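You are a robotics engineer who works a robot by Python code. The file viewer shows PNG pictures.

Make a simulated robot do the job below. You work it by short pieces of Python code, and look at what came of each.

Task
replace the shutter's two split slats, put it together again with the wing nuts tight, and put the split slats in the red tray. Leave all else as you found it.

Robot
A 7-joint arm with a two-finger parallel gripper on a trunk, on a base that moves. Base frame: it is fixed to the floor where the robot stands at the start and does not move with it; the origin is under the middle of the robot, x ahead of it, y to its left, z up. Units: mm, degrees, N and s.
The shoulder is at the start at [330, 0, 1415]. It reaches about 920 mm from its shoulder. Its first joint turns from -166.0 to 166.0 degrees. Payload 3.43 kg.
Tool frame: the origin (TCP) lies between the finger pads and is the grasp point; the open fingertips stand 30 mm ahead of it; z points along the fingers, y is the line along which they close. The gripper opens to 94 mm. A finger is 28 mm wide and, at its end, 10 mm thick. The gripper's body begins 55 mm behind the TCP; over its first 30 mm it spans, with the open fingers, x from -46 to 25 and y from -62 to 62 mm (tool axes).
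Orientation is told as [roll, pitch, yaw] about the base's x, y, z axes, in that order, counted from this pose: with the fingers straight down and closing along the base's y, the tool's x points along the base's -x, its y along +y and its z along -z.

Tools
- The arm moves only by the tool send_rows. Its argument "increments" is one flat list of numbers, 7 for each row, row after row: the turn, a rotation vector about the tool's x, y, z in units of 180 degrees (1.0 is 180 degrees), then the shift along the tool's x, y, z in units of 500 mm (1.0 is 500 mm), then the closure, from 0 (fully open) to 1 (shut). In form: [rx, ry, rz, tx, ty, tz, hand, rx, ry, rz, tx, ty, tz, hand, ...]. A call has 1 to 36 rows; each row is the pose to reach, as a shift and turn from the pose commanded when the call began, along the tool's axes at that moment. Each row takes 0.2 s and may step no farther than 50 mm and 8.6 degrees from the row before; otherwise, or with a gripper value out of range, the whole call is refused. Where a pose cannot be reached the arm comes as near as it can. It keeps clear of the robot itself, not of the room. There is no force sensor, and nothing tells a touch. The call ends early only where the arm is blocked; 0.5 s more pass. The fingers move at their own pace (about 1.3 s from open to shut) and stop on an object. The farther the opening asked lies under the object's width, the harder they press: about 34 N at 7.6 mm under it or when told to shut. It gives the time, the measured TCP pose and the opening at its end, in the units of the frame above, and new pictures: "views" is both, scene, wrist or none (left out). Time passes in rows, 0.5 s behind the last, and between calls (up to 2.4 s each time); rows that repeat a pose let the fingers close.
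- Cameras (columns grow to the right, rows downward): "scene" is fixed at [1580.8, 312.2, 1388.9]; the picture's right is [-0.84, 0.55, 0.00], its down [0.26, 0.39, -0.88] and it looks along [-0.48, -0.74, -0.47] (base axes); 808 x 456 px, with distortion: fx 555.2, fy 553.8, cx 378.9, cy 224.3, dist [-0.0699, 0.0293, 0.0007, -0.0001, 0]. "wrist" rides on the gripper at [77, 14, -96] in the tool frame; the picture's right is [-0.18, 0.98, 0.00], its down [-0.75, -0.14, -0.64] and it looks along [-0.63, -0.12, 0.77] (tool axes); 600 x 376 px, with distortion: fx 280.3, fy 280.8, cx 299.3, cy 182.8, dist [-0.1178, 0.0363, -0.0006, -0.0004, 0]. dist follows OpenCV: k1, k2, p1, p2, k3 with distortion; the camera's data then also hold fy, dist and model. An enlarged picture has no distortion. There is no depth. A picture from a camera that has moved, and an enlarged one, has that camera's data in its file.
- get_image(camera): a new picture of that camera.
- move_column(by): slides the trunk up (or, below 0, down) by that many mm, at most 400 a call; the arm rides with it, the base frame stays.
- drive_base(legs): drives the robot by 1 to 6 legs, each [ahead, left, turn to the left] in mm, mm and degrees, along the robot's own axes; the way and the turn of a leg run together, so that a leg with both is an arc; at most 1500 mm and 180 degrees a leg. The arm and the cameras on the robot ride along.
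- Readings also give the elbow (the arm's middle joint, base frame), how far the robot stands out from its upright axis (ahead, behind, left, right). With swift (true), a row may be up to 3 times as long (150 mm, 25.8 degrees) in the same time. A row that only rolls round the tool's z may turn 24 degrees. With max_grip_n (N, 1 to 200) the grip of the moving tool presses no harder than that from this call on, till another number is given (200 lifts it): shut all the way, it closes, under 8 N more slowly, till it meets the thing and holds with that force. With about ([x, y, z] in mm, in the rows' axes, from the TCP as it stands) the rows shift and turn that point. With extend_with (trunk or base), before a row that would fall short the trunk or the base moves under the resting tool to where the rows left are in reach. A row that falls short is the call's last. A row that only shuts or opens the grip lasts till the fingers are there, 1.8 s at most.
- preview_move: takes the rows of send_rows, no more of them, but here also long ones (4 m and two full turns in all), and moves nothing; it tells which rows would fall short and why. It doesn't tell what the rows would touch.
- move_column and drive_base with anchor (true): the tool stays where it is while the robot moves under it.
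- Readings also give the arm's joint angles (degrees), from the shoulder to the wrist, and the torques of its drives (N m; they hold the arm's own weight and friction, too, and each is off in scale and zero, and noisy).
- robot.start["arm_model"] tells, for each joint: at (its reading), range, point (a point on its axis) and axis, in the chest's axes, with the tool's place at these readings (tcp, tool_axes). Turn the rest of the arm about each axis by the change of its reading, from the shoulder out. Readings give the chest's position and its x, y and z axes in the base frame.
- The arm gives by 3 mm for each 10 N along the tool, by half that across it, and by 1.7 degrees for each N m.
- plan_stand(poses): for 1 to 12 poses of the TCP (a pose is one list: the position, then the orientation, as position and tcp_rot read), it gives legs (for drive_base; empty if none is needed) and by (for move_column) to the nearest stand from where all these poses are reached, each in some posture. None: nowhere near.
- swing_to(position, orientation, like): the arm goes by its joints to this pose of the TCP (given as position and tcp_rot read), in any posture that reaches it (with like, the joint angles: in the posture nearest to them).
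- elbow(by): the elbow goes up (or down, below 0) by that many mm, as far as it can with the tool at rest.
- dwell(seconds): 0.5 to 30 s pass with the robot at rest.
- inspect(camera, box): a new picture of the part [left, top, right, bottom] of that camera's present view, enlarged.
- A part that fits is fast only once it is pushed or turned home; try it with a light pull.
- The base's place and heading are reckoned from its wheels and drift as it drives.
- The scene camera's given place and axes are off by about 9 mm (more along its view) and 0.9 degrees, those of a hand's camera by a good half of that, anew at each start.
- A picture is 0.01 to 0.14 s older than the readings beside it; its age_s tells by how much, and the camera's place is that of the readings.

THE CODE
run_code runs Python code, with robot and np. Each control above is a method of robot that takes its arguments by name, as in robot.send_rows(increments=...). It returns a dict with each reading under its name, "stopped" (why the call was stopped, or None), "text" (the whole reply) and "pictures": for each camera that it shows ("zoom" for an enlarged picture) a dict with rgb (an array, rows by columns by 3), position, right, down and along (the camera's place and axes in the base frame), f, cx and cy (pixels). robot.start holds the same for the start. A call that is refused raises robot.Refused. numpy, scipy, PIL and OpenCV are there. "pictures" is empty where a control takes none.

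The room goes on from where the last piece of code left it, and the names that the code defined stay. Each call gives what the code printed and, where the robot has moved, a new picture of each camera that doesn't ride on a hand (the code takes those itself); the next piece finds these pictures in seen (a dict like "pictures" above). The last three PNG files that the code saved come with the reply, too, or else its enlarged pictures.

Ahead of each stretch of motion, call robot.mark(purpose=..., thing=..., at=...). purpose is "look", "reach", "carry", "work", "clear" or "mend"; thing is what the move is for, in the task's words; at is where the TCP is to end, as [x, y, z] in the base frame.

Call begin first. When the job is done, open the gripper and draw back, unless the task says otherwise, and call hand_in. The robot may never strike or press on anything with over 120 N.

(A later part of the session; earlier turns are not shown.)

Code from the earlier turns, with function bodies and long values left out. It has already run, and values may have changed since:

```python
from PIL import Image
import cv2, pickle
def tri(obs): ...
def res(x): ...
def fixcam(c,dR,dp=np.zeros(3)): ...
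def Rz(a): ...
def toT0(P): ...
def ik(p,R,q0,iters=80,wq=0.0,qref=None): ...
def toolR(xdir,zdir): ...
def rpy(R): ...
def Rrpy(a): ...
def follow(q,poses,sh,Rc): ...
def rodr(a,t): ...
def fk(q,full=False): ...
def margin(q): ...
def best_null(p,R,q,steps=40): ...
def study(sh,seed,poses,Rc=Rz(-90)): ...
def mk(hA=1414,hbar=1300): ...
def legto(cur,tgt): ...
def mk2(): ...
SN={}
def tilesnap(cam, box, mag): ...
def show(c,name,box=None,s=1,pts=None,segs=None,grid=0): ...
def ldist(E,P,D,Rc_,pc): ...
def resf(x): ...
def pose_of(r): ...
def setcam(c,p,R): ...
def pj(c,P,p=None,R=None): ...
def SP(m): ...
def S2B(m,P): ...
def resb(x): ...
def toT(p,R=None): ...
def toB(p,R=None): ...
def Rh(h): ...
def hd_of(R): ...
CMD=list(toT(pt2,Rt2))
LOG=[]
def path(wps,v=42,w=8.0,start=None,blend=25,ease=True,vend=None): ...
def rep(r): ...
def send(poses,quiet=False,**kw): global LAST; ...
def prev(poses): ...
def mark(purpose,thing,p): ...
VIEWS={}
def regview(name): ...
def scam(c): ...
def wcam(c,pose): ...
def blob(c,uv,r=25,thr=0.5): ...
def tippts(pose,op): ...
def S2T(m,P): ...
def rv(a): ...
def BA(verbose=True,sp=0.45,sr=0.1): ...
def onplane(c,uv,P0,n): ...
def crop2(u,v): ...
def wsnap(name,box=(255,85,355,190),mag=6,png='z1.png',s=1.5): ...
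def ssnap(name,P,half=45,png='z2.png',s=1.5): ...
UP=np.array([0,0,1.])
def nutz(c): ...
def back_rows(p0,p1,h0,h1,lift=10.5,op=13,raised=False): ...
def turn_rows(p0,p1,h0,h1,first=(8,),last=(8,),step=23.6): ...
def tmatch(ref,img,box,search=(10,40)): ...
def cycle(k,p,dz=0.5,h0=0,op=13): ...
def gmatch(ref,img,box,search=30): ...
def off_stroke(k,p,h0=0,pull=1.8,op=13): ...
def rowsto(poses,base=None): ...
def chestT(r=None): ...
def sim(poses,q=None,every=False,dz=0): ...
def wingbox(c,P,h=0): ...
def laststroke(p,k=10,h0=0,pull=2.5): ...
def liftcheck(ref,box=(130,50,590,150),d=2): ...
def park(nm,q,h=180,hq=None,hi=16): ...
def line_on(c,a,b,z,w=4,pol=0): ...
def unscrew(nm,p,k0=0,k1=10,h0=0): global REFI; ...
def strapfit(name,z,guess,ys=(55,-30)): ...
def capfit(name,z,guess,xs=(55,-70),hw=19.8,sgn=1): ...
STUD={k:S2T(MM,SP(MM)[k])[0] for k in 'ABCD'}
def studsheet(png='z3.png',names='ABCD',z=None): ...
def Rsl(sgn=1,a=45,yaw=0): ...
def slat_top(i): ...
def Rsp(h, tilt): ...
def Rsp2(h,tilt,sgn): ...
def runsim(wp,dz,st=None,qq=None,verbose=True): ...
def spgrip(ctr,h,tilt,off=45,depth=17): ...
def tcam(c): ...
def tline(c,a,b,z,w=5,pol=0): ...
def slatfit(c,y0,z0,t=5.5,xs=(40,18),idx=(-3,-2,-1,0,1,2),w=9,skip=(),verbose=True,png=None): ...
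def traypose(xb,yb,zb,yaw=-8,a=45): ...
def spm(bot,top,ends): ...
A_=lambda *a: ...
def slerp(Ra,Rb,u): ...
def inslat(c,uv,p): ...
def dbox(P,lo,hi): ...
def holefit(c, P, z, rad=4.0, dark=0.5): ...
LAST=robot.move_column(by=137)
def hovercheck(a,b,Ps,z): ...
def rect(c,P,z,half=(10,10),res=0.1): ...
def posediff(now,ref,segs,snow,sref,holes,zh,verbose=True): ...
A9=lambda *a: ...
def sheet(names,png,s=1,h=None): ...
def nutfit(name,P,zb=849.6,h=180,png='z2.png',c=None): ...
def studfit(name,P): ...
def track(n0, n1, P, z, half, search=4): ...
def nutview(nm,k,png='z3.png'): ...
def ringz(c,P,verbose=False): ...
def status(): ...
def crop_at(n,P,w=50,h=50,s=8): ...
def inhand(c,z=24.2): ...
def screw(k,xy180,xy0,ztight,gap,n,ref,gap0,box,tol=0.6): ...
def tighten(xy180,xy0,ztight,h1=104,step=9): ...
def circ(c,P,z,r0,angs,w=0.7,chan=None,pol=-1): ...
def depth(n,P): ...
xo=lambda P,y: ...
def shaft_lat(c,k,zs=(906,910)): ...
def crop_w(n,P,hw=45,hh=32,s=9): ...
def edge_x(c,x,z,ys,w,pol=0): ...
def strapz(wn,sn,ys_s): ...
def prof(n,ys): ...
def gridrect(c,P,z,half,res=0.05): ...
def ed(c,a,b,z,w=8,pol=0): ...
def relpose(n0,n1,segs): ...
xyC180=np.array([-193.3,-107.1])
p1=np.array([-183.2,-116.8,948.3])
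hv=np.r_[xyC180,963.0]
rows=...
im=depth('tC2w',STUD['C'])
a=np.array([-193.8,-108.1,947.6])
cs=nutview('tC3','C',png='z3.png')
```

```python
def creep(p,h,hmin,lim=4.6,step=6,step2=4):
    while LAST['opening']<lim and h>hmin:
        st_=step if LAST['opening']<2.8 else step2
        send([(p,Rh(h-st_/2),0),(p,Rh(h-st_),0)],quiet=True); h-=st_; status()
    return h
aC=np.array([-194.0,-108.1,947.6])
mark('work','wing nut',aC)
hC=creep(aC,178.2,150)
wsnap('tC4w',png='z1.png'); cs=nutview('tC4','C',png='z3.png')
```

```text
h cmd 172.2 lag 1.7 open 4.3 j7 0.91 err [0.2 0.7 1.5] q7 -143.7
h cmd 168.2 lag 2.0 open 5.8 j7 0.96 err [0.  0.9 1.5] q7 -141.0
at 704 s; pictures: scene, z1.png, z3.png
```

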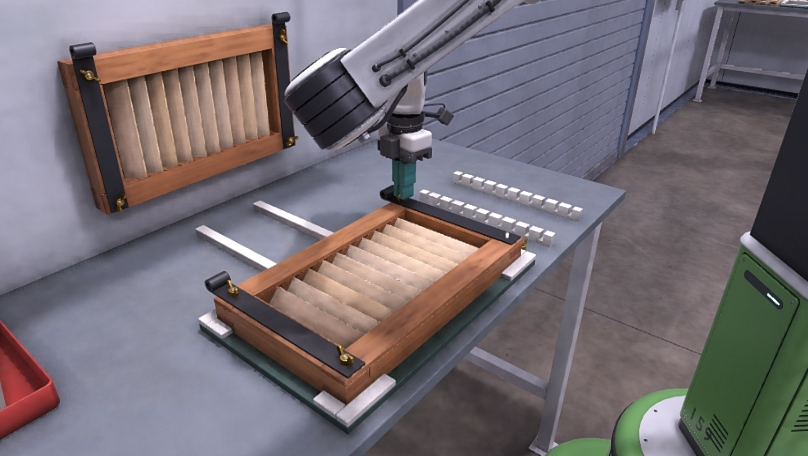

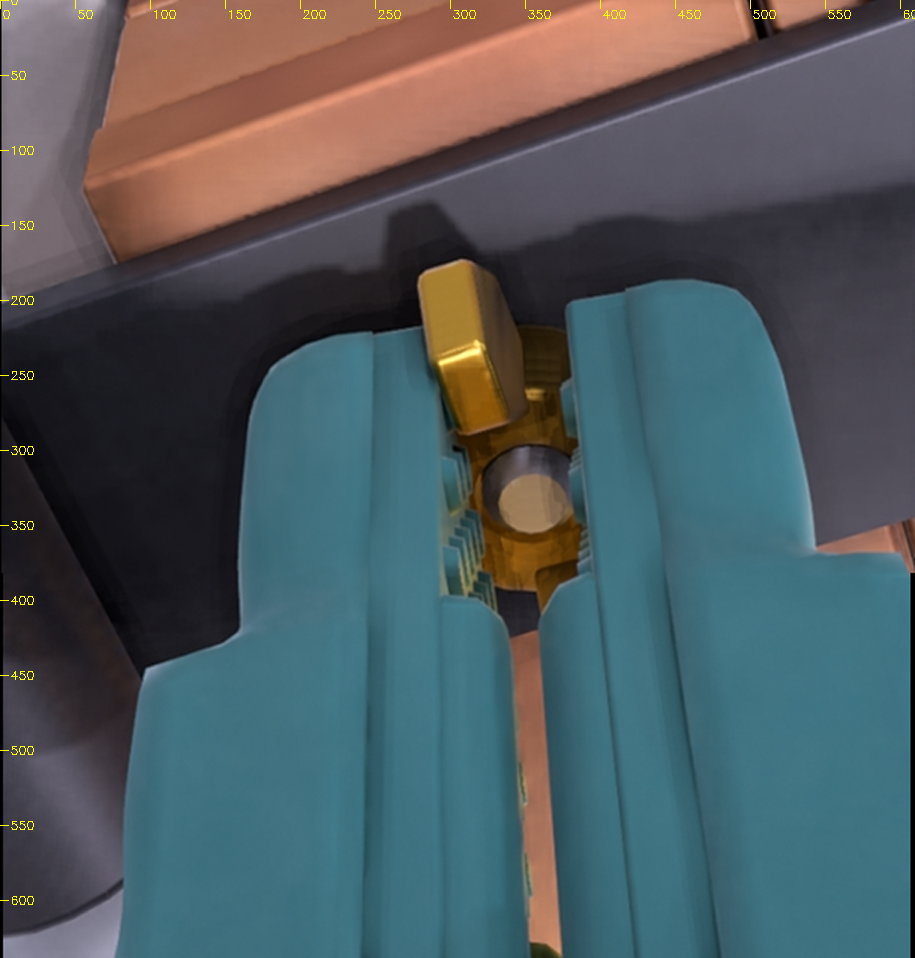

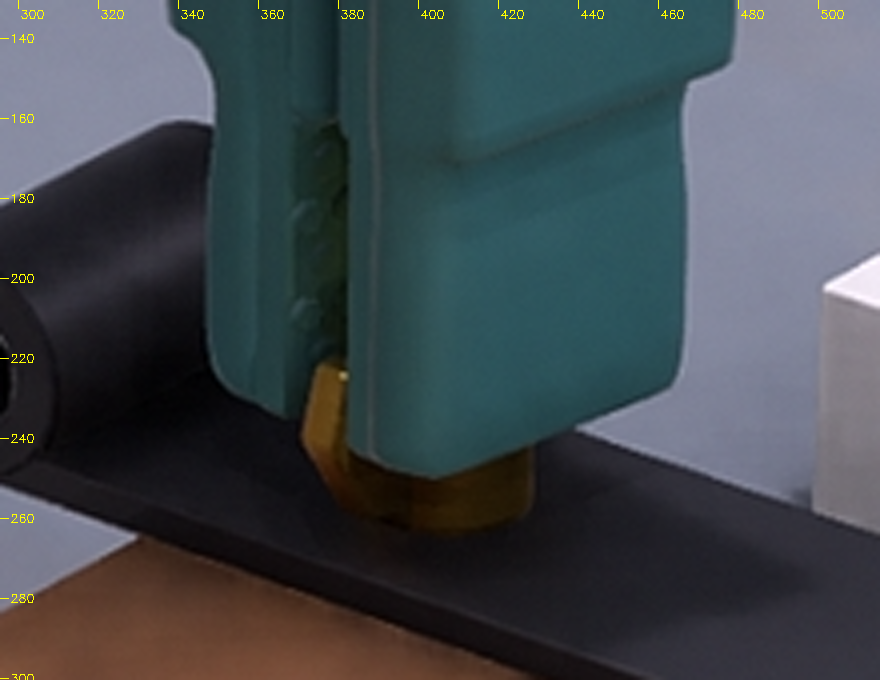

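```python
mark('mend','wing nut',aC)
send([(aC,Rh(173),0),(aC,Rh(178),0),(aC,Rh(181),0),(aC,Rh(183),0)],quiet=True); status()
send([(aC,Rh(186),0),(aC,Rh(189),0)],quiet=True); status()
wsnap('tC5w',png='z1.png'); cs=nutview('tC5','C',png='z3.png')
```

```text
h cmd -177.0 lag -0.2 open 2.4 j7 0.03 err [-0.2  0.8  1.4] q7 -151.4
h cmd -171.0 lag -0.4 open 2.4 j7 0.03 err [-0.2  0.8  1.4] q7 -156.0
at 706 s; pictures: scene, z1.png, z3.png
```

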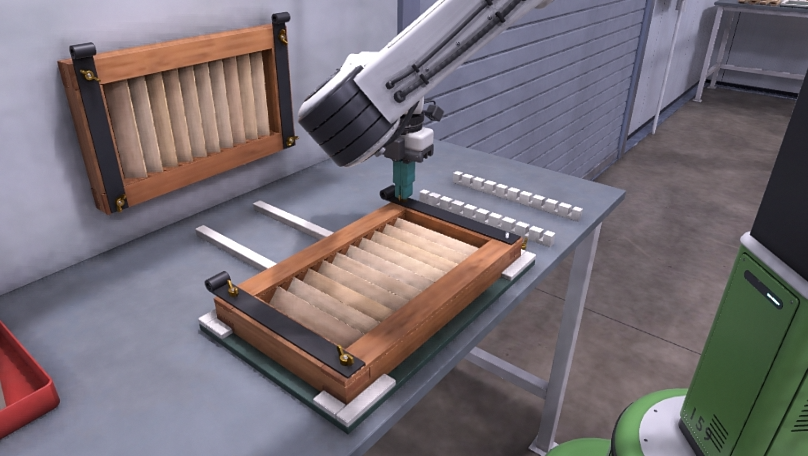

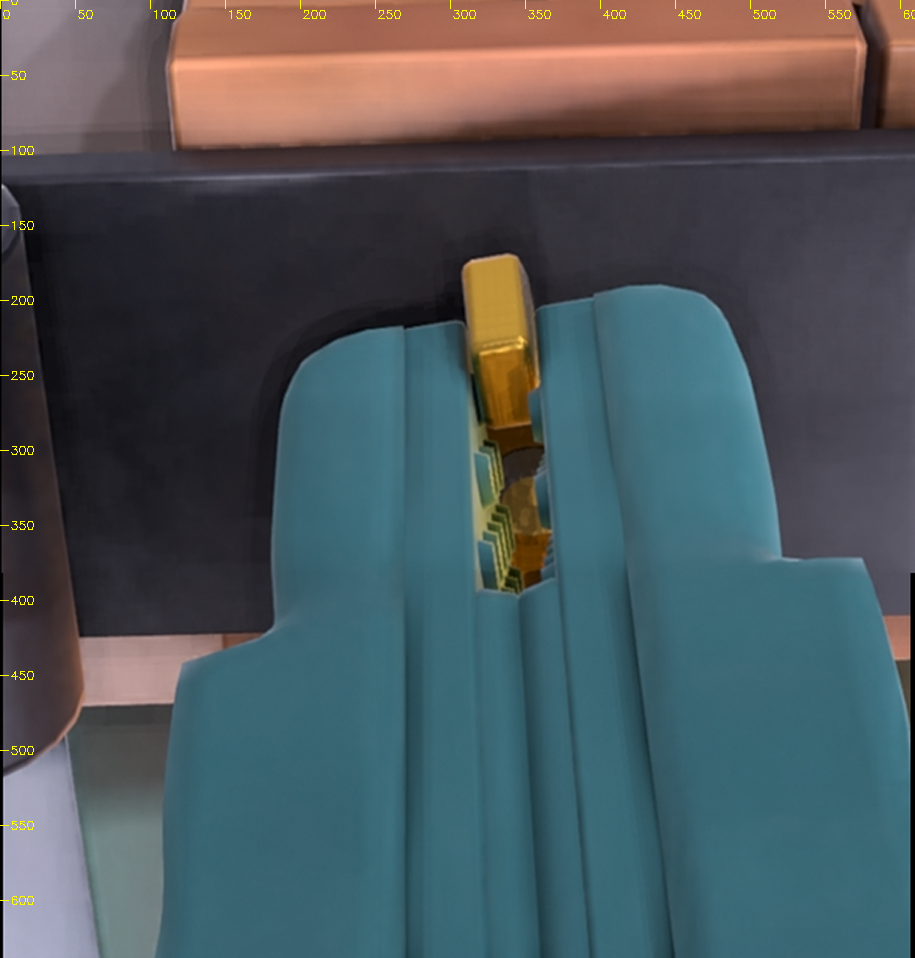

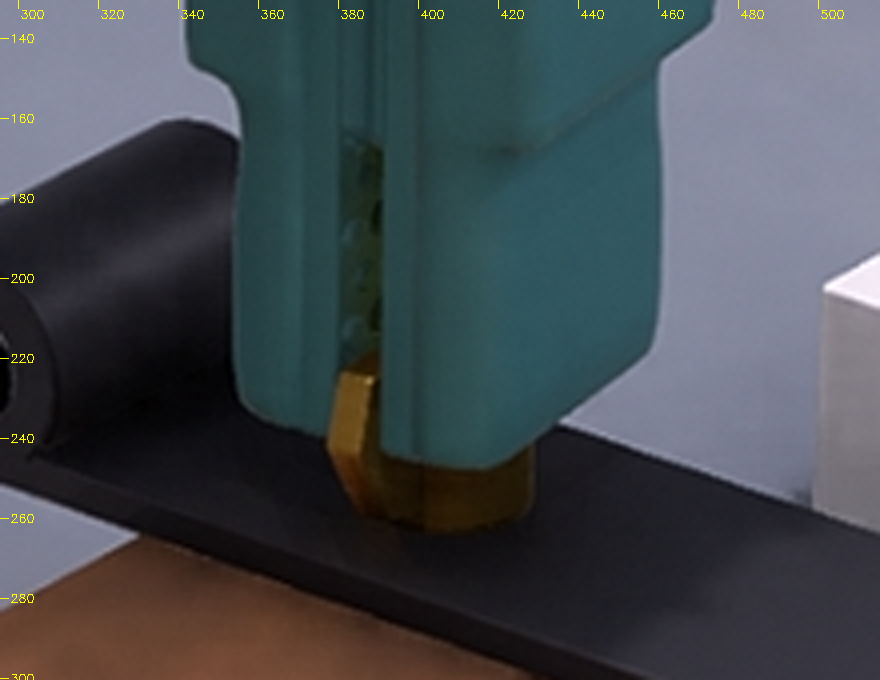

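```python
mark('work','wing nut',aC)
send([(aC,Rh(184),0),(aC,Rh(176),0),(aC,Rh(169),0)],quiet=True); status()
wsnap('tC6w',png='z1.png'); cs=nutview('tC6','C',png='z3.png')
```

```text
h cmd 169.0 lag 2.1 open 5.5 j7 0.91 err [-0.2  0.8  1.5] q7 -141.6
at 707 s; pictures: scene, z1.png, z3.png
```

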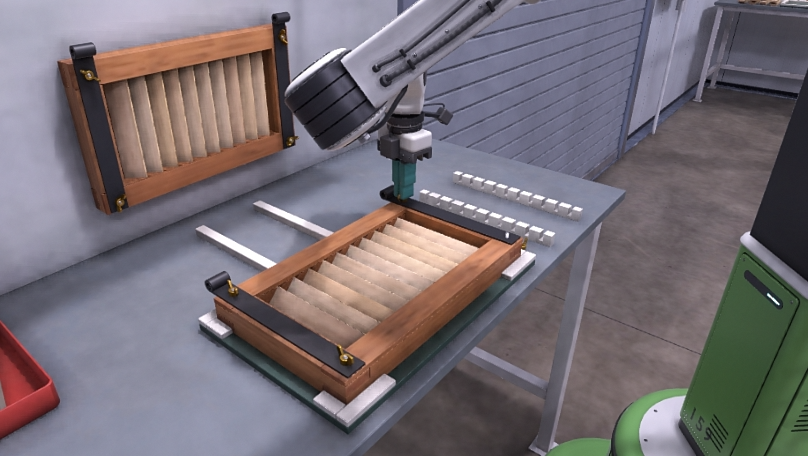

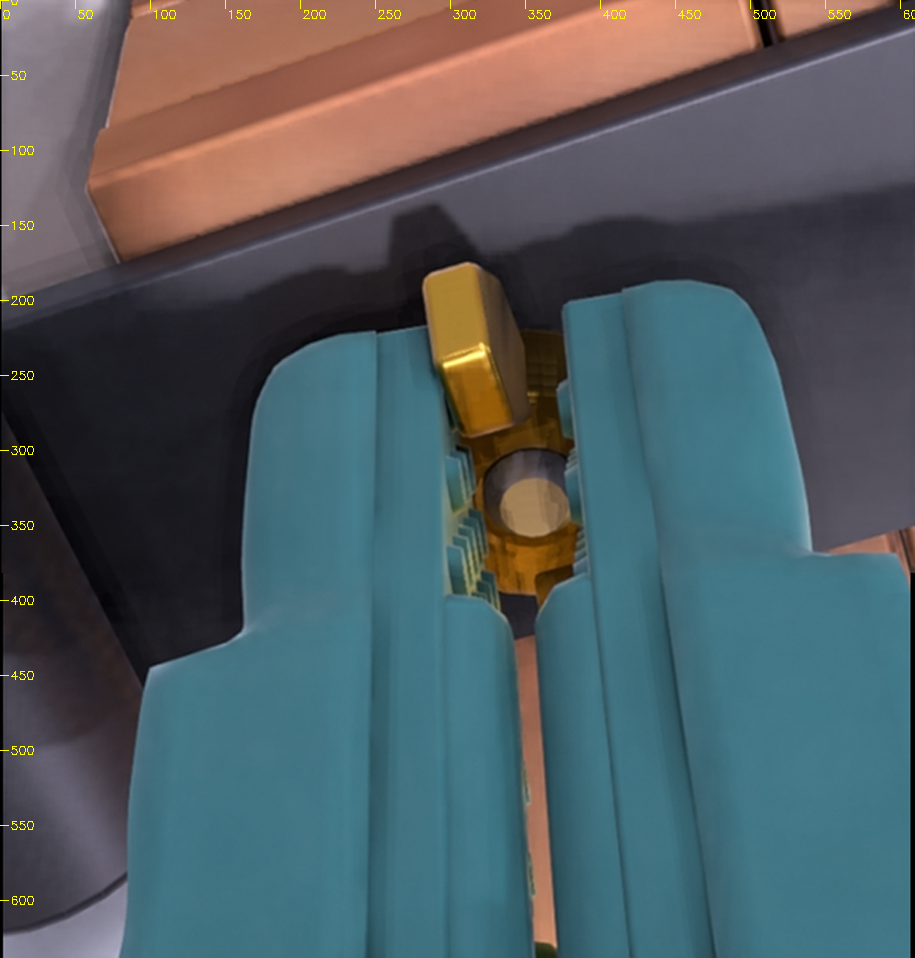

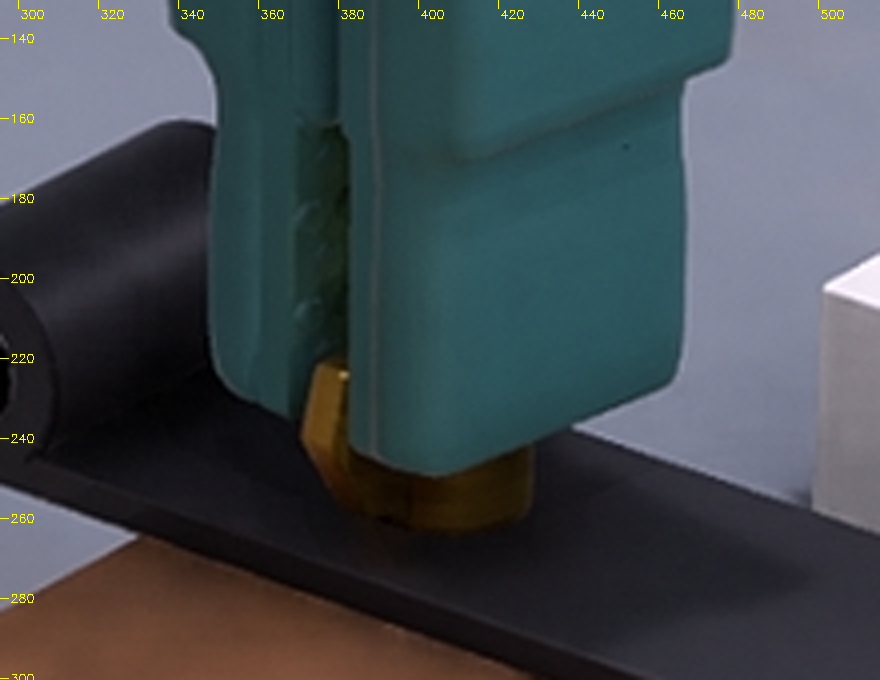

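```python
for n in ['s2','s2sp','s2f','w2','w2h','s3f','s4','sD0','stC','tC2','sX0','sX7']:
    c=SN[n]; print(n,c['rgb'].shape,round(c['f'],1), np.round(c['position']))
sheet(['s2','tC2'],'z1.png',1.0)
sheet(['w2','w2h'],'z2.png',1.0)
```

```text
s2 (1348, 1803, 3) 2776.0 [1581.  312. 1389.]
s2sp (453, 813, 3) 3331.2 [1581.  312. 1389.]
s2f (464, 790, 3) 3331.2 [1581.  312. 1389.]
w2 (925, 1990, 3) 840.9 [ 858. -469. 1252.]
w2h (1419, 1811, 3) 1681.8 [ 858. -469. 1252.]
s3f (549, 726, 3) 3331.2 [1581.  312. 1389.]
s4 (453, 782, 3) 3331.2 [1581.  312. 1389.]
sD0 (455, 808, 3) 3291.7 [1581.  312. 1389.]
stC (455, 808, 3) 3306.9 [1581.  312. 1389.]
tC2 (455, 808, 3) 3306.9 [1581.  312. 1389.]
sX0 (651, 892, 3) 2220.8 [1581.  312. 1389.]
sX7 (459, 814, 3) 3331.2 [1581.  312. 1389.]
at 707 s; pictures: none, as the robot has not moved
```

```python
ims=[crop_at(n,STUD['C'],w=45,h=45,s=6) if n!='s2' else None for n in ['s2','s2f','s3f','s4','tC2']]
def crop_s(n,P,w=45,h=45,s=6):
    c=scam(SN[n]); k=3306.9/c['f']; u=pj(c,P)[0]; ss=s*k; M=np.array([[ss,0,w*s-u[0]*ss],[0,ss,h*0.7*s-u[1]*ss]]); im=cv2.warpAffine(c['rgb'],M,(2*w*s,2*h*s),flags=cv2.INTER_CUBIC); return (255*(im/255.)**0.6).astype(np.uint8)
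sheet([crop_s(n,STUD['C']) for n in ['s2','s2f','s3f','tC2']],'z1.png',0.9)
Image.fromarray(SN['w2h']['rgb']).resize((905,710)).save('z2.png')
```

```text
at 707 s; pictures: z1.png, z2.png
```

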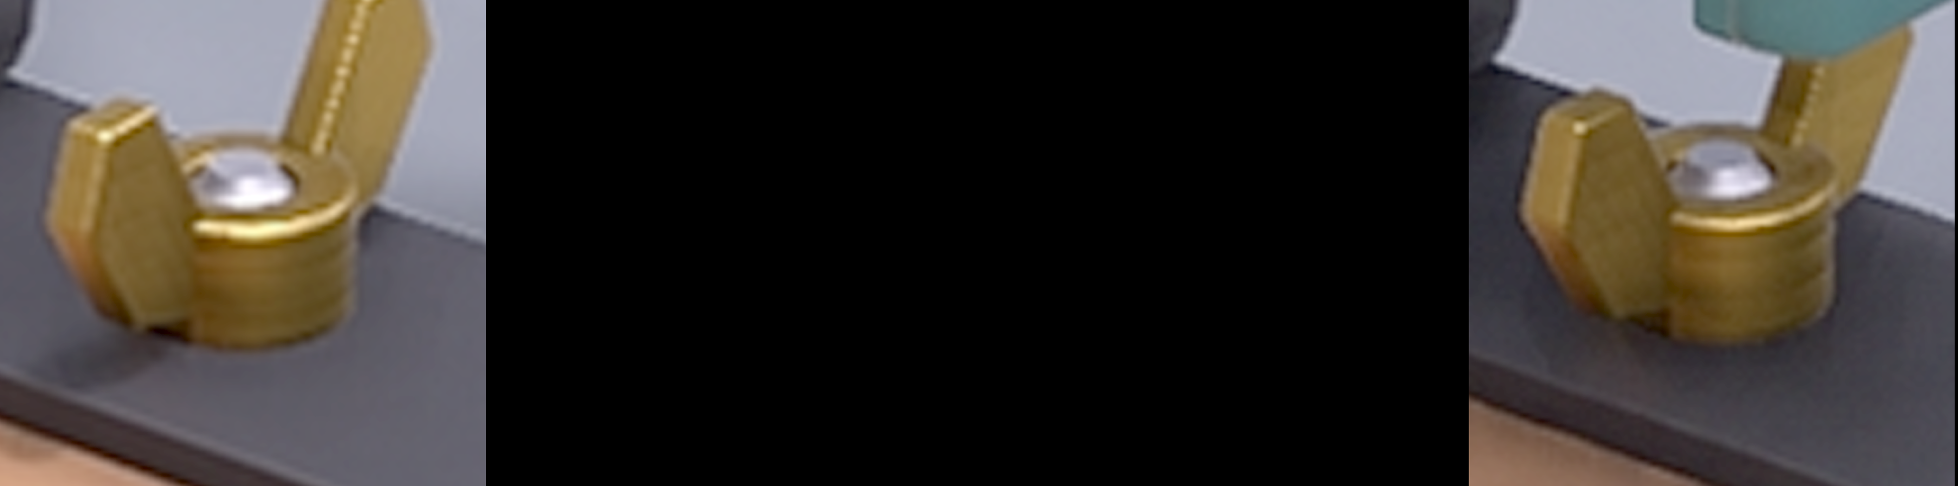

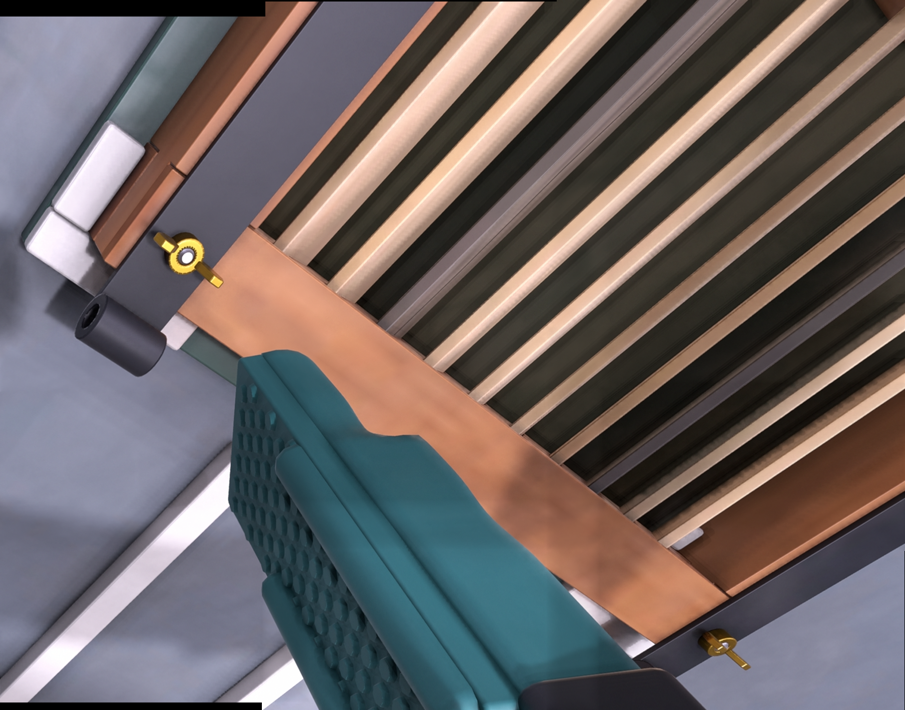

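```python
nutview('cA','A',png=None); nutview('cB','B',png=None)
def crop_s(n,P,w=45,h=45,s=6):
    c=scam(SN[n]); k=3306.9/c['f']; u=pj(c,P)[0]; ss=s*k; M=np.array([[ss,0,w*s-u[0]*ss],[0,ss,h*0.7*s-u[1]*ss]]); im=cv2.warpAffine(c['rgb'],M,(2*w*s,2*h*s),flags=cv2.INTER_CUBIC); return (255*(im/255.)**0.6).astype(np.uint8)
sheet([crop_s(n,STUD['A'],w=50,h=50,s=5) for n in ['s2','sA0','tA2','cA']],'z1.png',0.9)
sheet([crop_s(n,STUD['B'],w=50,h=50,s=5) for n in ['s2','sB0','tB2','cB']],'z2.png',0.9)
for i,L in enumerate(LOG):
    r=L[3]; p=L[0]
    near=[k for k in STUD if np.linalg.norm(STUD[k][:2]-p[:2])<6]
    if near and p[2]<965:
        e=toT(*pose_of(r)); print(i,r['clock'],near[0],p.round(1),'h %.1f read %.1f'%(hd_of(L[1]),hd_of(e[1])),(e[0]-p).round(1),'cmd',L[2],'open',r['opening'],'j7',r['joint torques'][-1])
```

```text
.2] cmd 13 open 13.2 j7 0.01
28 144.0 D [-193.4  110.6  951.6] h 0.0 read 0.0 [-0.4 -1.1  0.8] cmd 13 open 13.2 j7 0.04
29 149.7 D [-193.4  110.6  952.1] h 0.0 read 0.1 [-0.1 -0.2  1.2] cmd 13 open 13.2 j7 0.06
30 155.3 D [-193.4  110.6  952.6] h 0.0 read -0.3 [ 1.3 -1.5  0.1] cmd 13 open 13.2 j7 0.11
31 158.3 D [-193.4  110.6  955.6] h 180.0 read -180.0 [ 0.6 -0.5  1.4] cmd 0 open 2.3 j7 0.12
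32 159.0 D [-193.4  110.6  957.6] h 180.0 read 179.8 [-0.7 -1.4  1.6] cmd 0 open 2.3 j7 0.03
40 178.5 A [ 200.3 -109.9  961.6] h 0.0 read -0.1 [-0.9  0.3  1.9] cmd 14.0 open 13.9 j7 0.06
41 179.8 A [ 201.9 -109.5  947.5] h 0.0 read -0.1 [ 0.9 -0.4  0.8] cmd 13 open 13.0 j7 0.08
42 185.9 A [ 201.9 -109.5  948. ] h 0.0 read -0.1 [0.9 1.3 2. ] cmd 13 open 13.5 j7 0.06
43 191.5 A [ 201.9 -109.5  948.5] h 0.0 read -0.2 [-0.1 -0.4  1.3] cmd 13 open 13.5 j7 0.04
44 197.1 A [ 201.9 -109.5  949. ] h 0.0 read -0.2 [-1.   1.1  0.8] cmd 13 open 13.5 j7 0.02
45 202.9 A [ 201.9 -109.5  949.5] h 0.0 read -0.2 [-1.5  0.   0.6] cmd 13 open 13.5 j7 -0.03
46 208.7 A [ 201.9 -109.5  950. ] h 0.0 read -0.3 [ 0.1 -1.   1.4] cmd 13 open 13.5 j7 0.02
47 214.3 A [ 201.9 -109.5  950.5] h 0.0 read -0.3 [-1.2  0.6  1.4] cmd 13 open 13.5 j7 0.01
48 220.4 A [ 201.9 -109.5  951. ] h 0.0 read -0.3 [-1.5  0.7  1.2] cmd 13 open 13.5 j7 0.09
49 226.1 A [ 201.9 -109.5  951.5] h 0.0 read -0.2 [-0.9  0.3  0.8] cmd 13 open 13.5 j7 0.0
50 231.7 A [ 201.9 -109.5  952. ] h 0.0 read -0.4 [-1.1  0.6  0.1] cmd 13 open 13.5 j7 -0.01
51 237.6 A [ 201.9 -109.5  952.5] h 0.0 read -0.2 [0.3 0.8 0.1] cmd 13 open 13.5 j7 0.05
52 240.5 A [ 201.9 -109.5  955.5] h 180.0 read -179.9 [0.8 0.2 0.4] cmd 0 open 2.3 j7 0.1
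53 241.0 A [ 201.9 -109.5  957.5] h 180.0 read -180.0 [-1.9  0.6  0.5] cmd 0 open 2.3 j7 0.09
56 248.1 B [201.8 109.9 961.5] h 0.0 read 0.0 [0.2 0.4 1.4] cmd 14.0 open 14.5 j7 -0.01
57 250.0 B [201.5 110.3 947.5] h 0.0 read 0.0 [0.4 0.2 0.8] cmd 13 open 12.8 j7 0.07
58 255.9 B [201.5 110.3 948. ] h 0.0 read -0.3 [ 0.9 -0.4  2. ] cmd 13 open 13.4 j7 0.0
59 261.6 B [201.5 110.3 948.5] h 0.0 read -0.1 [ 0.6 -0.1  1.5] cmd 13 open 13.4 j7 0.08
60 267.2 B [201.5 110.3 949. ] h 0.0 read 0.1 [ 0.8 -0.6  0.6] cmd 13 open 13.4 j7 0.03
61 273.2 B [201.5 110.3 949.5] h 0.0 read 0.1 [0.3 0.6 1.2] cmd 13 open 13.4 j7 0.17
62 279.1 B [201.5 110.3 950. ] h 0.0 read 0.0 [-1.9  0.9  2.2] cmd 13 open 13.4 j7 0.05
63 284.7 B [201.5 110.3 950.5] h 0.0 read 0.0 [-0.4  0.1  1. ] cmd 13 open 13.4 j7 0.05
64 290.5 B [201.5 110.3 951. ] h 0.0 read 0.0 [-1.  -0.2  0.9] cmd 13 open 13.4 j7 0.07
65 296.2 B [201.5 110.3 951.5] h 0.0 read -0.2 [ 0.5 -0.3  0.3] cmd 13 open 13.4 j7 0.11
66 301.9 B [201.5 110.3 952. ] h 0.0 read 0.1 [-0.6  0.4  1.2] cmd 13 open 13.4 j7 0.05
67 307.7 B [201.5 110.3 952.5] h 0.0 read -0.1 [-0.8 -0.2  1.5] cmd 13 open 13.4 j7 0.09
68 310.6 B [201.5 110.3 955.5] h 180.0 read -179.9 [-0.4  0.1  0.6] cmd 0 open 2.4 j7 0.15
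69 311.1 B [201.5 110.3 957.5] h 180.0 read -180.0 [0.9 0.1 1.1] cmd 0 open 2.4 j7 0.07
138 469.9 A [ 202.9 -108.   960.1] h 180.0 read -179.9 [-0.7 -0.7  0.1] cmd 0 open 2.3 j7 0.12
139 470.9 A [ 202.9 -109.1  951.6] h 180.0 read 179.9 [-2.5 -0.7  4. ] cmd 0 open 2.3 j7 0.13
140 473.5 A [ 202.  -109.7  952. ] h 0.0 read 0.0 [-1.3 -0.2  3.1] cmd 0 open 2.3 j7 0.13
141 479.5 A [ 201.7 -109.6  951.9] h 0.0 read 0.1 [1.1 0.4 0.8] cmd 0 open 2.3 j7 0.08
142 485.3 A [ 201.7 -109.6  951.4] h 0.0 read 0.3 [ 1.9 -0.8  1.1] cmd 0 open 2.3 j7 0.04
143 491.4 A [ 201.7 -109.6  950.9] h 0.0 read -0.2 [-1.5 -0.7  1.8] cmd 0 open 2.3 j7 0.15
144 497.4 A [ 201.7 -109.6  950.4] h 0.0 read 0.2 [ 0.6 -0.8  0.8] cmd 0 open 2.3 j7 0.13
145 503.4 A [ 201.7 -109.6  949.9] h 0.0 read -0.2 [ 0.1 -0.4  0.7] cmd 0 open 2.3 j7 0.05
146 509.2 A [ 201.7 -109.6  949.4] h 0.0 read 0.0 [-1.9  0.2  0.8] cmd 0 open 2.3 j7 0.08
147 515.3 A [ 201.7 -109.6  948.9] h 0.0 read -0.1 [-1.   0.4  0.9] cmd 0 open 2.3 j7 0.1
148 521.3 A [ 201.7 -109.6  948.4] h 0.0 read -0.1 [-0.5 -0.2  0.6] cmd 0 open 2.3 j7 0.05
149 527.2 A [ 201.7 -109.6  947.9] h 0.0 read -0.1 [-0.1 -0.1  0.9] cmd 0 open 2.3 j7 0.19
150 532.7 A [ 201.9 -109.5  947.6] h 70.0 read 71.6 [-0.7 -0.5  1.3] cmd 0 open 4.2 j7 0.97
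151 533.3 A [ 201.9 -109.5  947.6] h 66.0 read 67.8 [ 0.2 -0.7  1.3] cmd 0 open 5.5 j7 1.1
152 534.6 A [ 201.9 -109.5  962.6] h 78.0 read 78.1 [-1.2 -0.1  0.3] cmd 14 open 14.6 j7 0.09
156 543.8 B [202.4 111.2 961. ] h 180.0 read 179.8 [ 0.5 -0.9  2.5] cmd 0 open 2.3 j7 0.14
157 545.1 B [201.9 111.9 952. ] h 180.0 read 179.8 [-0.8 -0.4  2. ] cmd 0 open 2.3 j7 0.13
158 547.8 B [201.5 110.6 951.8] h 0.0 read 0.1 [-0.4 -0.   2.2] cmd 0 open 2.3 j7 0.11
159 553.8 B [201.4 110.9 952.1] h 0.0 read -0.3 [0.7 0.4 0.1] cmd 0 open 2.3 j7 0.08
160 560.3 B [201.4 110.9 951.6] h 0.0 read 0.0 [ 0.7 -1.3  0.4] cmd 0 open 2.3 j7 -0.05
161 566.3 B [201.4 110.9 951.1] h 0.0 read -0.3 [ 0.8 -0.9  0.9] cmd 0 open 2.3 j7 0.06
162 572.3 B [201.4 110.9 950.6] h 0.0 read -0.3 [ 2.1 -0.6  2.1] cmd 0 open 2.3 j7 0.22
163 578.1 B [201.4 110.9 950.1] h 0.0 read -0.2 [ 0.  -1.5  1.9] cmd 0 open 2.3 j7 0.09
164 584.4 B [201.4 110.9 949.6] h 0.0 read -0.3 [ 0.3 -1.3  1.9] cmd 0 open 2.3 j7 0.09
165 590.5 B [201.4 110.9 949.1] h 0.0 read -0.2 [ 0.6 -0.9  1.3] cmd 0 open 2.3 j7 0.14
166 596.5 B [201.4 110.9 948.6] h 0.0 read -0.2 [-0.8 -0.4  1.6] cmd 0 open 2.3 j7 0.14
167 602.5 B [201.4 110.9 948.1] h 0.0 read -0.1 [ 1.5 -0.1  2.1] cmd 0 open 2.3 j7 0.17
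168 607.7 B [201.7 111.2 947.9] h 104.0 read 105.0 [ 0.7 -0.5  3.7] cmd 0 open 2.6 j7 0.64
169 608.3 B [201.7 111.2 947.9] h 95.0 read 96.5 [ 0.8 -0.5  3.7] cmd 0 open 2.6 j7 0.72
170 609.1 B [201.6 111.2 947.8] h 86.0 read 87.5 [ 0.9 -0.5  3.7] cmd 0 open 2.6 j7 0.76
171 609.9 B [201.6 111.2 947.8] h 77.0 read 78.4 [ 0.8 -0.5  3.7] cmd 0 open 3.8 j7 0.98
172 610.6 B [201.6 111.1 947.8] h 72.0 read 73.7 [ 0.9 -0.5  3.7] cmd 0 open 4.2 j7 0.87
173 611.3 B [201.6 111.1 947.8] h 67.0 read 68.9 [ 1.  -0.6  3.6] cmd 0 open 5.6 j7 1.06
174 612.5 B [201.6 111.1 963.8] h 78.0 read 78.0 [-0.9 -2.4  1.1] cmd 16 open 16.4 j7 0.09
184 633.6 C [-194.8 -108.6  962. ] h 180.0 read -180.0 [ 1.  -0.4  1. ] cmd 0.0 open 2.5 j7 0.2
185 634.2 C [-193.1 -107.   960.5] h 180.0 read 179.9 [ 0.6 -2.5  1.6] cmd 0 open 2.5 j7 0.05
186 635.3 C [-193.5 -106.8  952. ] h 180.0 read 179.9 [-0.6 -1.8  1.8] cmd 0 open 2.5 j7 0.14
187 637.9 C [-194.2 -107.8  951.8] h 0.0 read -0.3 [-0.8  0.2  1.4] cmd 0 open 2.5 j7 0.15
188 644.1 C [-194.2 -107.8  952.1] h 0.0 read -0.4 [ 0.8 -0.4  1.2] cmd 0 open 2.5 j7 0.16
189 649.8 C [-194.2 -107.8  951.6] h 0.0 read -0.1 [ 0.6 -0.4  1.2] cmd 0 open 2.5 j7 0.08
190 656.3 C [-194.3 -107.8  951.2] h 0.0 read 0.0 [-1.5  0.1  0.2] cmd 0 open 2.5 j7 0.07
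191 662.6 C [-194.3 -107.8  950.7] h 0.0 read -0.2 [-1.1 -1.6  2. ] cmd 0 open 2.5 j7 0.09
192 668.6 C [-194.3 -107.8  950.2] h 0.0 read -0.2 [-0.1 -0.6  1.8] cmd 0 open 2.5 j7 0.05
193 675.0 C [-194.3 -107.8  949.7] h 0.0 read -0.2 [-0.1 -0.5  2. ] cmd 0 open 2.5 j7 0.14
194 681.0 C [-194.3 -107.8  949.2] h 0.0 read -0.3 [-1.6 -0.7  0.4] cmd 0 open 2.5 j7 0.11
195 687.0 C [-194.2 -107.8  948.7] h 0.0 read 0.0 [ 0.1 -1.1  1. ] cmd 0 open 2.5 j7 0.19
196 693.0 C [-194.2 -107.8  948.2] h 0.0 read 0.4 [-1.2 -1.9  1.7] cmd 0 open 2.5 j7 0.19
197 698.3 C [-193.7 -107.4  947.4] h 108.0 read 108.8 [10.7 -8.4  1.9] cmd 0 open 13.5 j7 0.38
198 701.2 C [-193.3 -107.1  963. ] h 179.3 read 179.7 [-0.7 -0.8  1.7] cmd 14 open 14.1 j7 0.09
199 703.0 C [-193.8 -108.1  947.6] h 178.2 read 178.4 [0.1 0.9 1.8] cmd 0 open 2.4 j7 0.11
200 703.8 C [-194.  -108.1  947.6] h 172.2 read 173.9 [0.2 0.7 1.5] cmd 0 open 4.3 j7 0.91
201 704.4 C [-194.  -108.1  947.6] h 168.2 read 170.2 [0.  0.9 1.5] cmd 0 open 5.8 j7 0.96
202 705.7 C [-194.  -108.1  947.6] h -177.0 read -177.2 [-0.2  0.8  1.4] cmd 0 open 2.4 j7 0.03
203 706.4 C [-194.  -108.1  947.6] h -171.0 read -171.4 [-0.2  0.8  1.4] cmd 0 open 2.4 j7 0.03
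204 707.4 C [-194.  -108.1  947.6] h 169.0 read 171.1 [-0.2  0.8  1.5] cmd 0 open 5.5 j7 0.91
at 707 s; pictures: z1.png, z2.png
```

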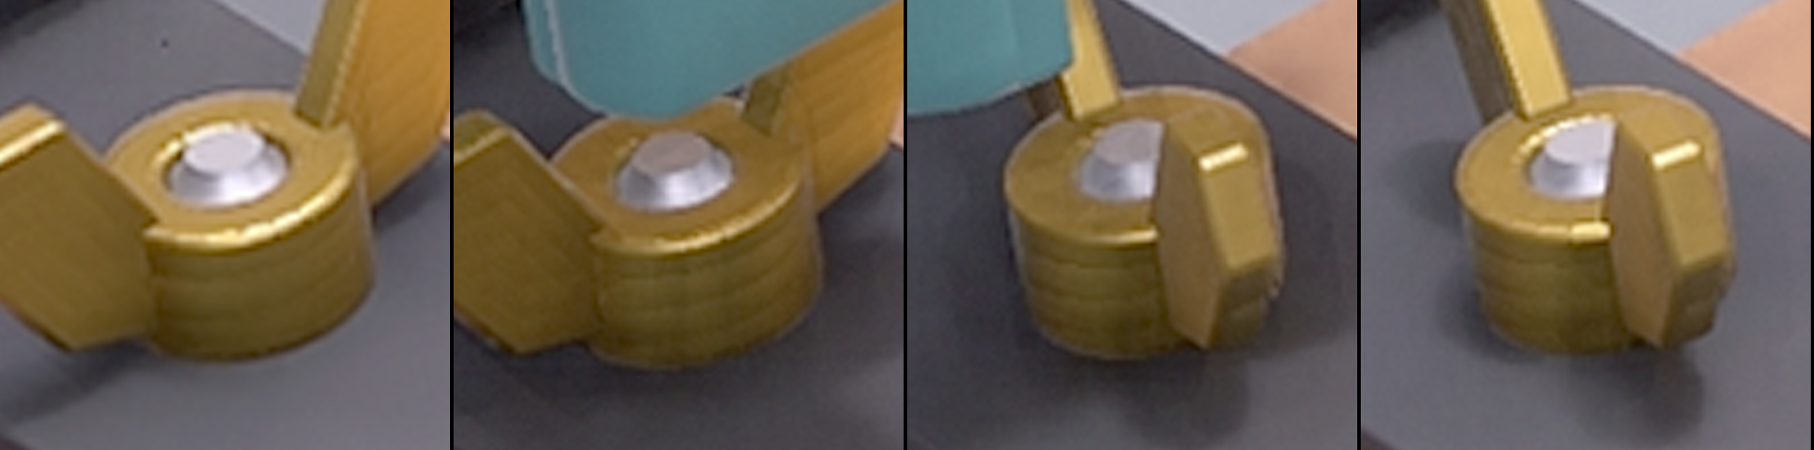

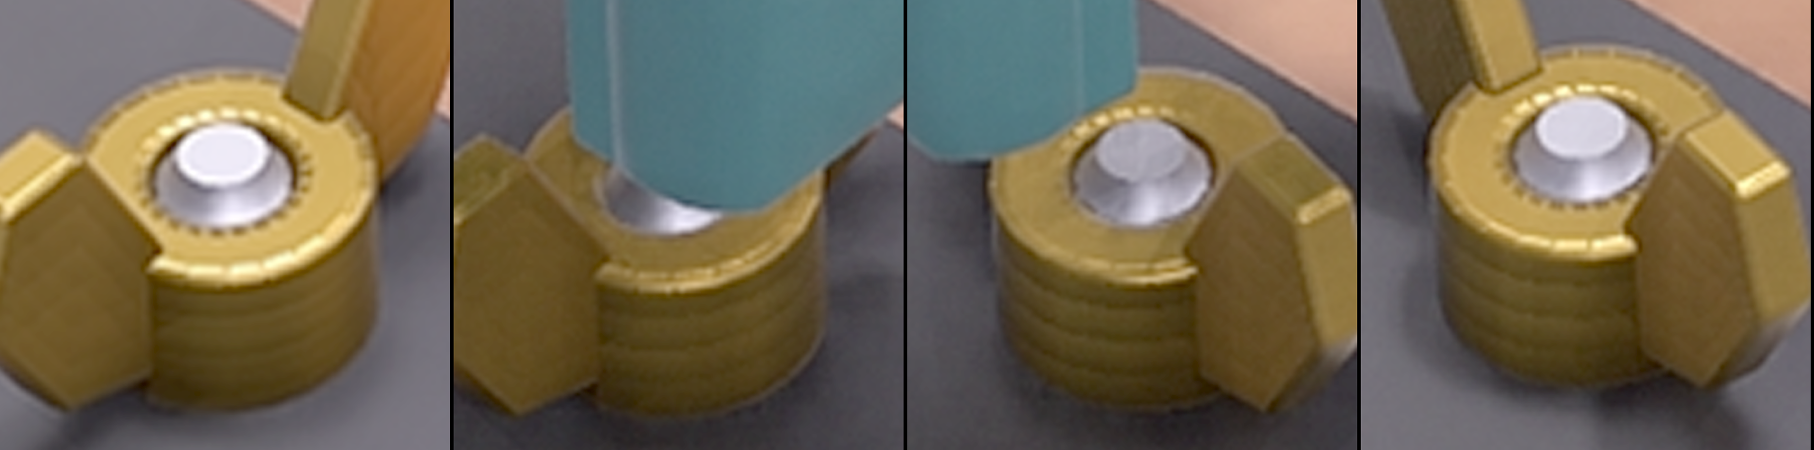

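```python
def view(n,P,s=8,w=50,h=50):
    c=scam(SN[n]); k=3306.9/c['f']; u=pj(c,P)[0]; ss=s*k; M=np.array([[ss,0,w*s-u[0]*ss],[0,ss,h*0.7*s-u[1]*ss]]); return cv2.warpAffine(c['rgb'],M,(2*w*s,2*h*s),flags=cv2.INTER_CUBIC)
def mt(a,b,box,search=70):
    l,t,r_,bb=box
    f=lambda im: cv2.GaussianBlur(np.log(im.astype(np.float32)+15),(0,0),3)
    m=cv2.matchTemplate(f(b)[max(0,t-search):bb+search,max(0,l-search):r_+search],f(a)[t:bb,l:r_],cv2.TM_CCOEFF_NORMED); _,mx,_,loc=cv2.minMaxLoc(m)
    return (np.array(loc)-[min(search,l),min(search,t)])/8, round(mx,3)
a=view('s2',STUD['B']); b=view('cB',STUD['B'])
im=np.hstack([a,b]); 
for x in range(0,1600,100): cv2.putText(im,str(x%800),(x,12),0,0.45,(255,255,0),1)
for y in range(0,800,50): cv2.putText(im,str(y),(0,y),0,0.45,(255,255,0),1)
Image.fromarray(im).save('z1.png')
a2=view('s2',STUD['C']); b2=view('tC2',STUD['C'])
im=np.hstack([a2,b2]); 
for x in range(0,1600,100): cv2.putText(im,str(x%800),(x,12),0,0.45,(255,255,0),1)
for y in range(0,800,50): cv2.putText(im,str(y),(0,y),0,0.45,(255,255,0),1)
Image.fromarray(im).save('z2.png')
a3=view('s2',STUD['A']); b3=view('cA',STUD['A'])
im=np.hstack([a3,b3]); 
for x in range(0,1600,100): cv2.putText(im,str(x%800),(x,12),0,0.45,(255,255,0),1)
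for y in range(0,800,50): cv2.putText(im,str(y),(0,y),0,0.45,(255,255,0),1)
Image.fromarray(im).save('z3.png')
for k in 'ABC':
    c=scam(SN['cB']); print(k,(pj(c,STUD[k]+[0,0,1])-pj(c,STUD[k])).round(2),(pj(c,STUD[k]+[1,0,0])-pj(c,STUD[k])).round(2),(pj(c,STUD[k]+[0,1,0])-pj(c,STUD[k])).round(2))
```

```text
A [[-0.55 -3.42]] [[-3.41  1.87]] [[2.56 1.54]]
B [[-0.17 -3.78]] [[-3.38  2.63]] [[3.62 2.17]]
C [[ 0.05 -2.81]] [[-1.91  1.04]] [[2.46 0.85]]
at 707 s; pictures: z1.png, z2.png, z3.png
```

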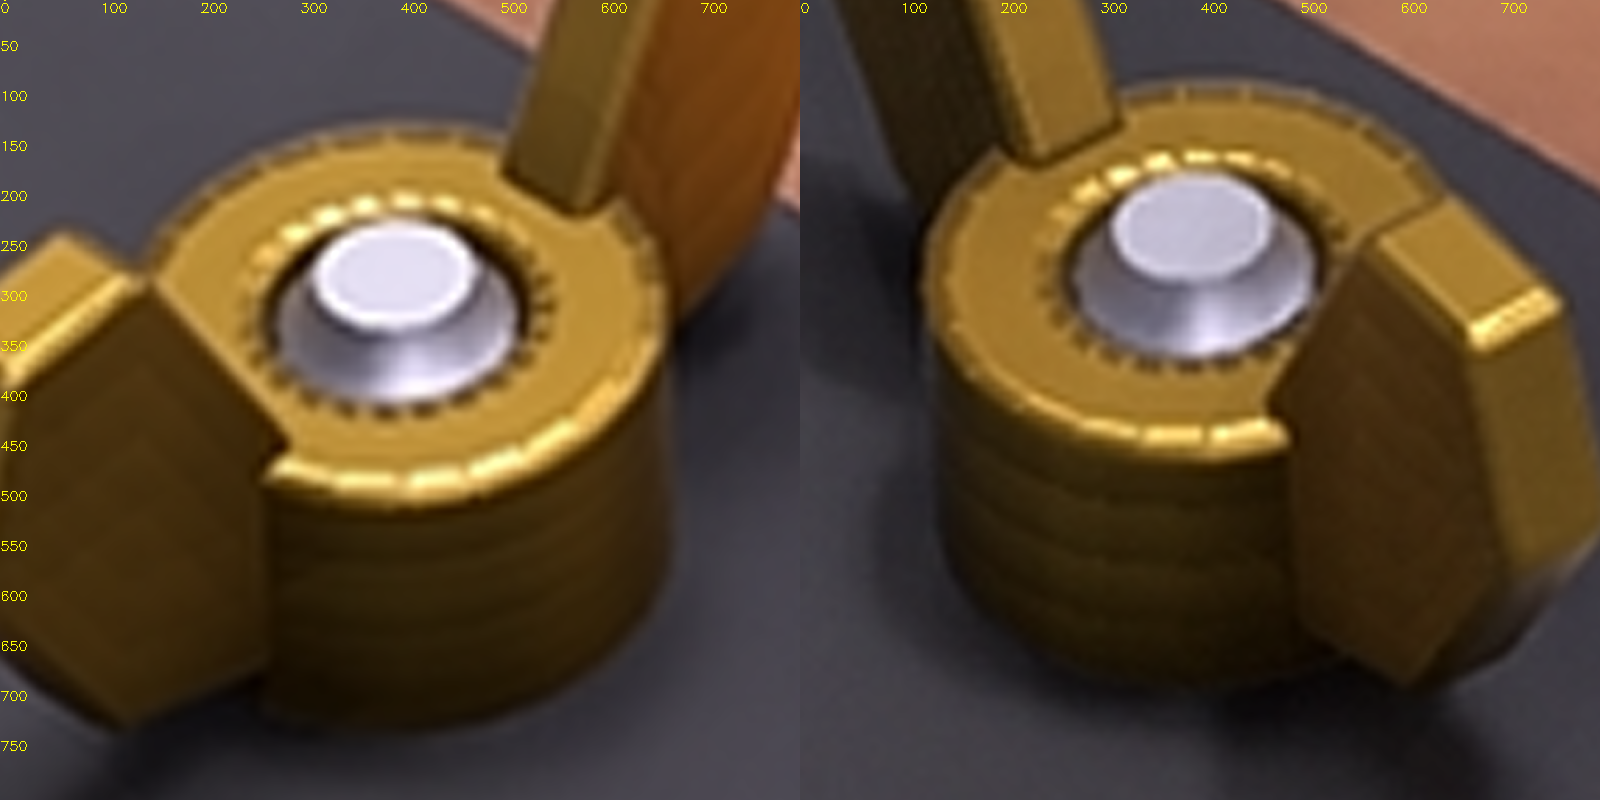

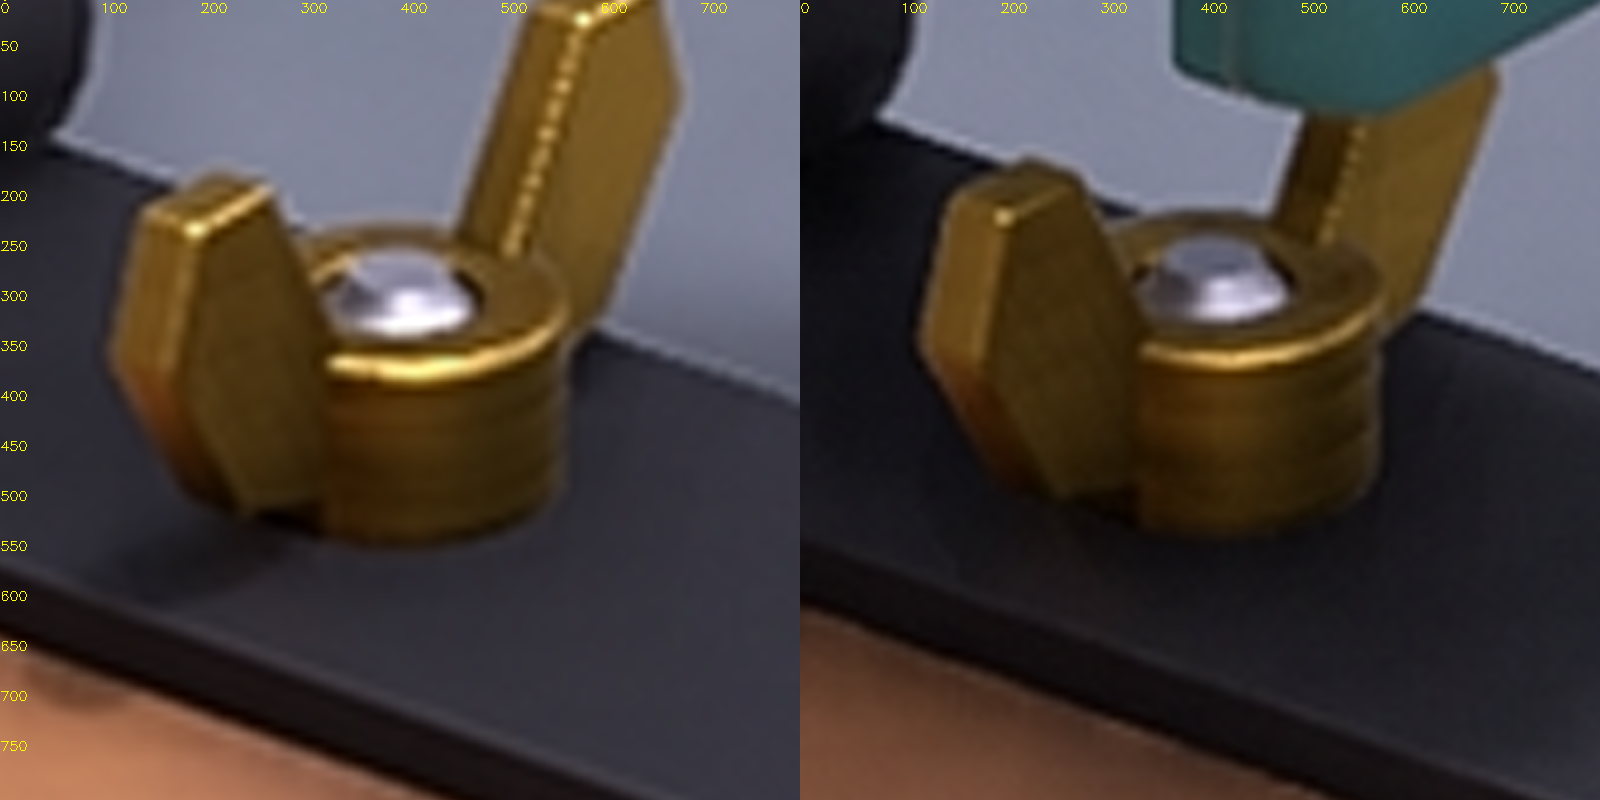

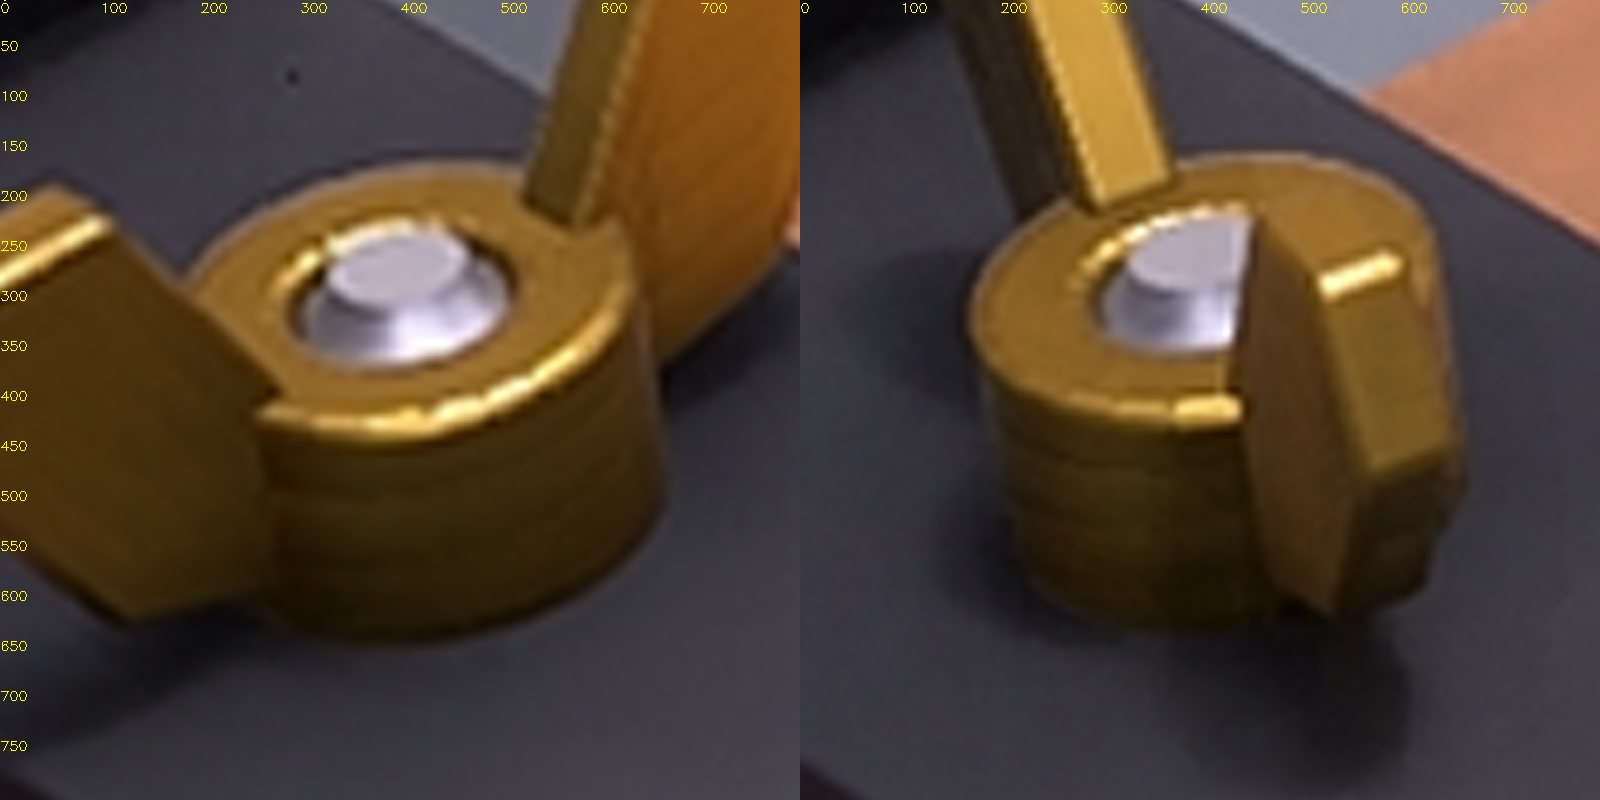

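```python
pD=np.array([-273.6,107.0,888.8])
hvD=pD+20*UP
wps=[(aC+14*UP,Rh(179),14),(np.array([-215,-60,972.]),Rh(180),14),(np.array([-268,70,968.]),Rh(180),13),(np.array([-273.6,107,945.]),Rh(180),13),(hvD,Rh(180),13)]
rows=[(aC,Rh(174),14),(aC+6*UP,Rh(177.5),14)]+path(wps,start=(aC+6*UP,Rh(177.5),14))
for r in rows: print(r[0].round(1),round(hd_of(r[1]),1),r[2])
prev(rows)
cs=ssnap('snD0',np.array([-273.6,107,860.]),png='z1.png')
```

```text
[-194.  -108.1  947.6] 174.0 14
[-194.  -108.1  953.6] 177.5 14
[-199.6  -95.4  964.4] 179.3 14.0
[-215.3  -59.   970.7] 180.0 13.993202941119984
[-230.6  -21.8  970.8] 180.0 13.70628471168968
[-245.8   15.5  969.7] 180.0 13.419366482259377
[-260.9   52.8  968.5] 180.0 13.132448252829073
[-270.8   88.3  956.6] 180.0 13.0
[-273.6  107.   926.9] 180.0 13.0
[-273.6  107.   908.8] 180.0 13.0
10 rows: every row is in reach
at 707 s; pictures: scene, z1.png
```

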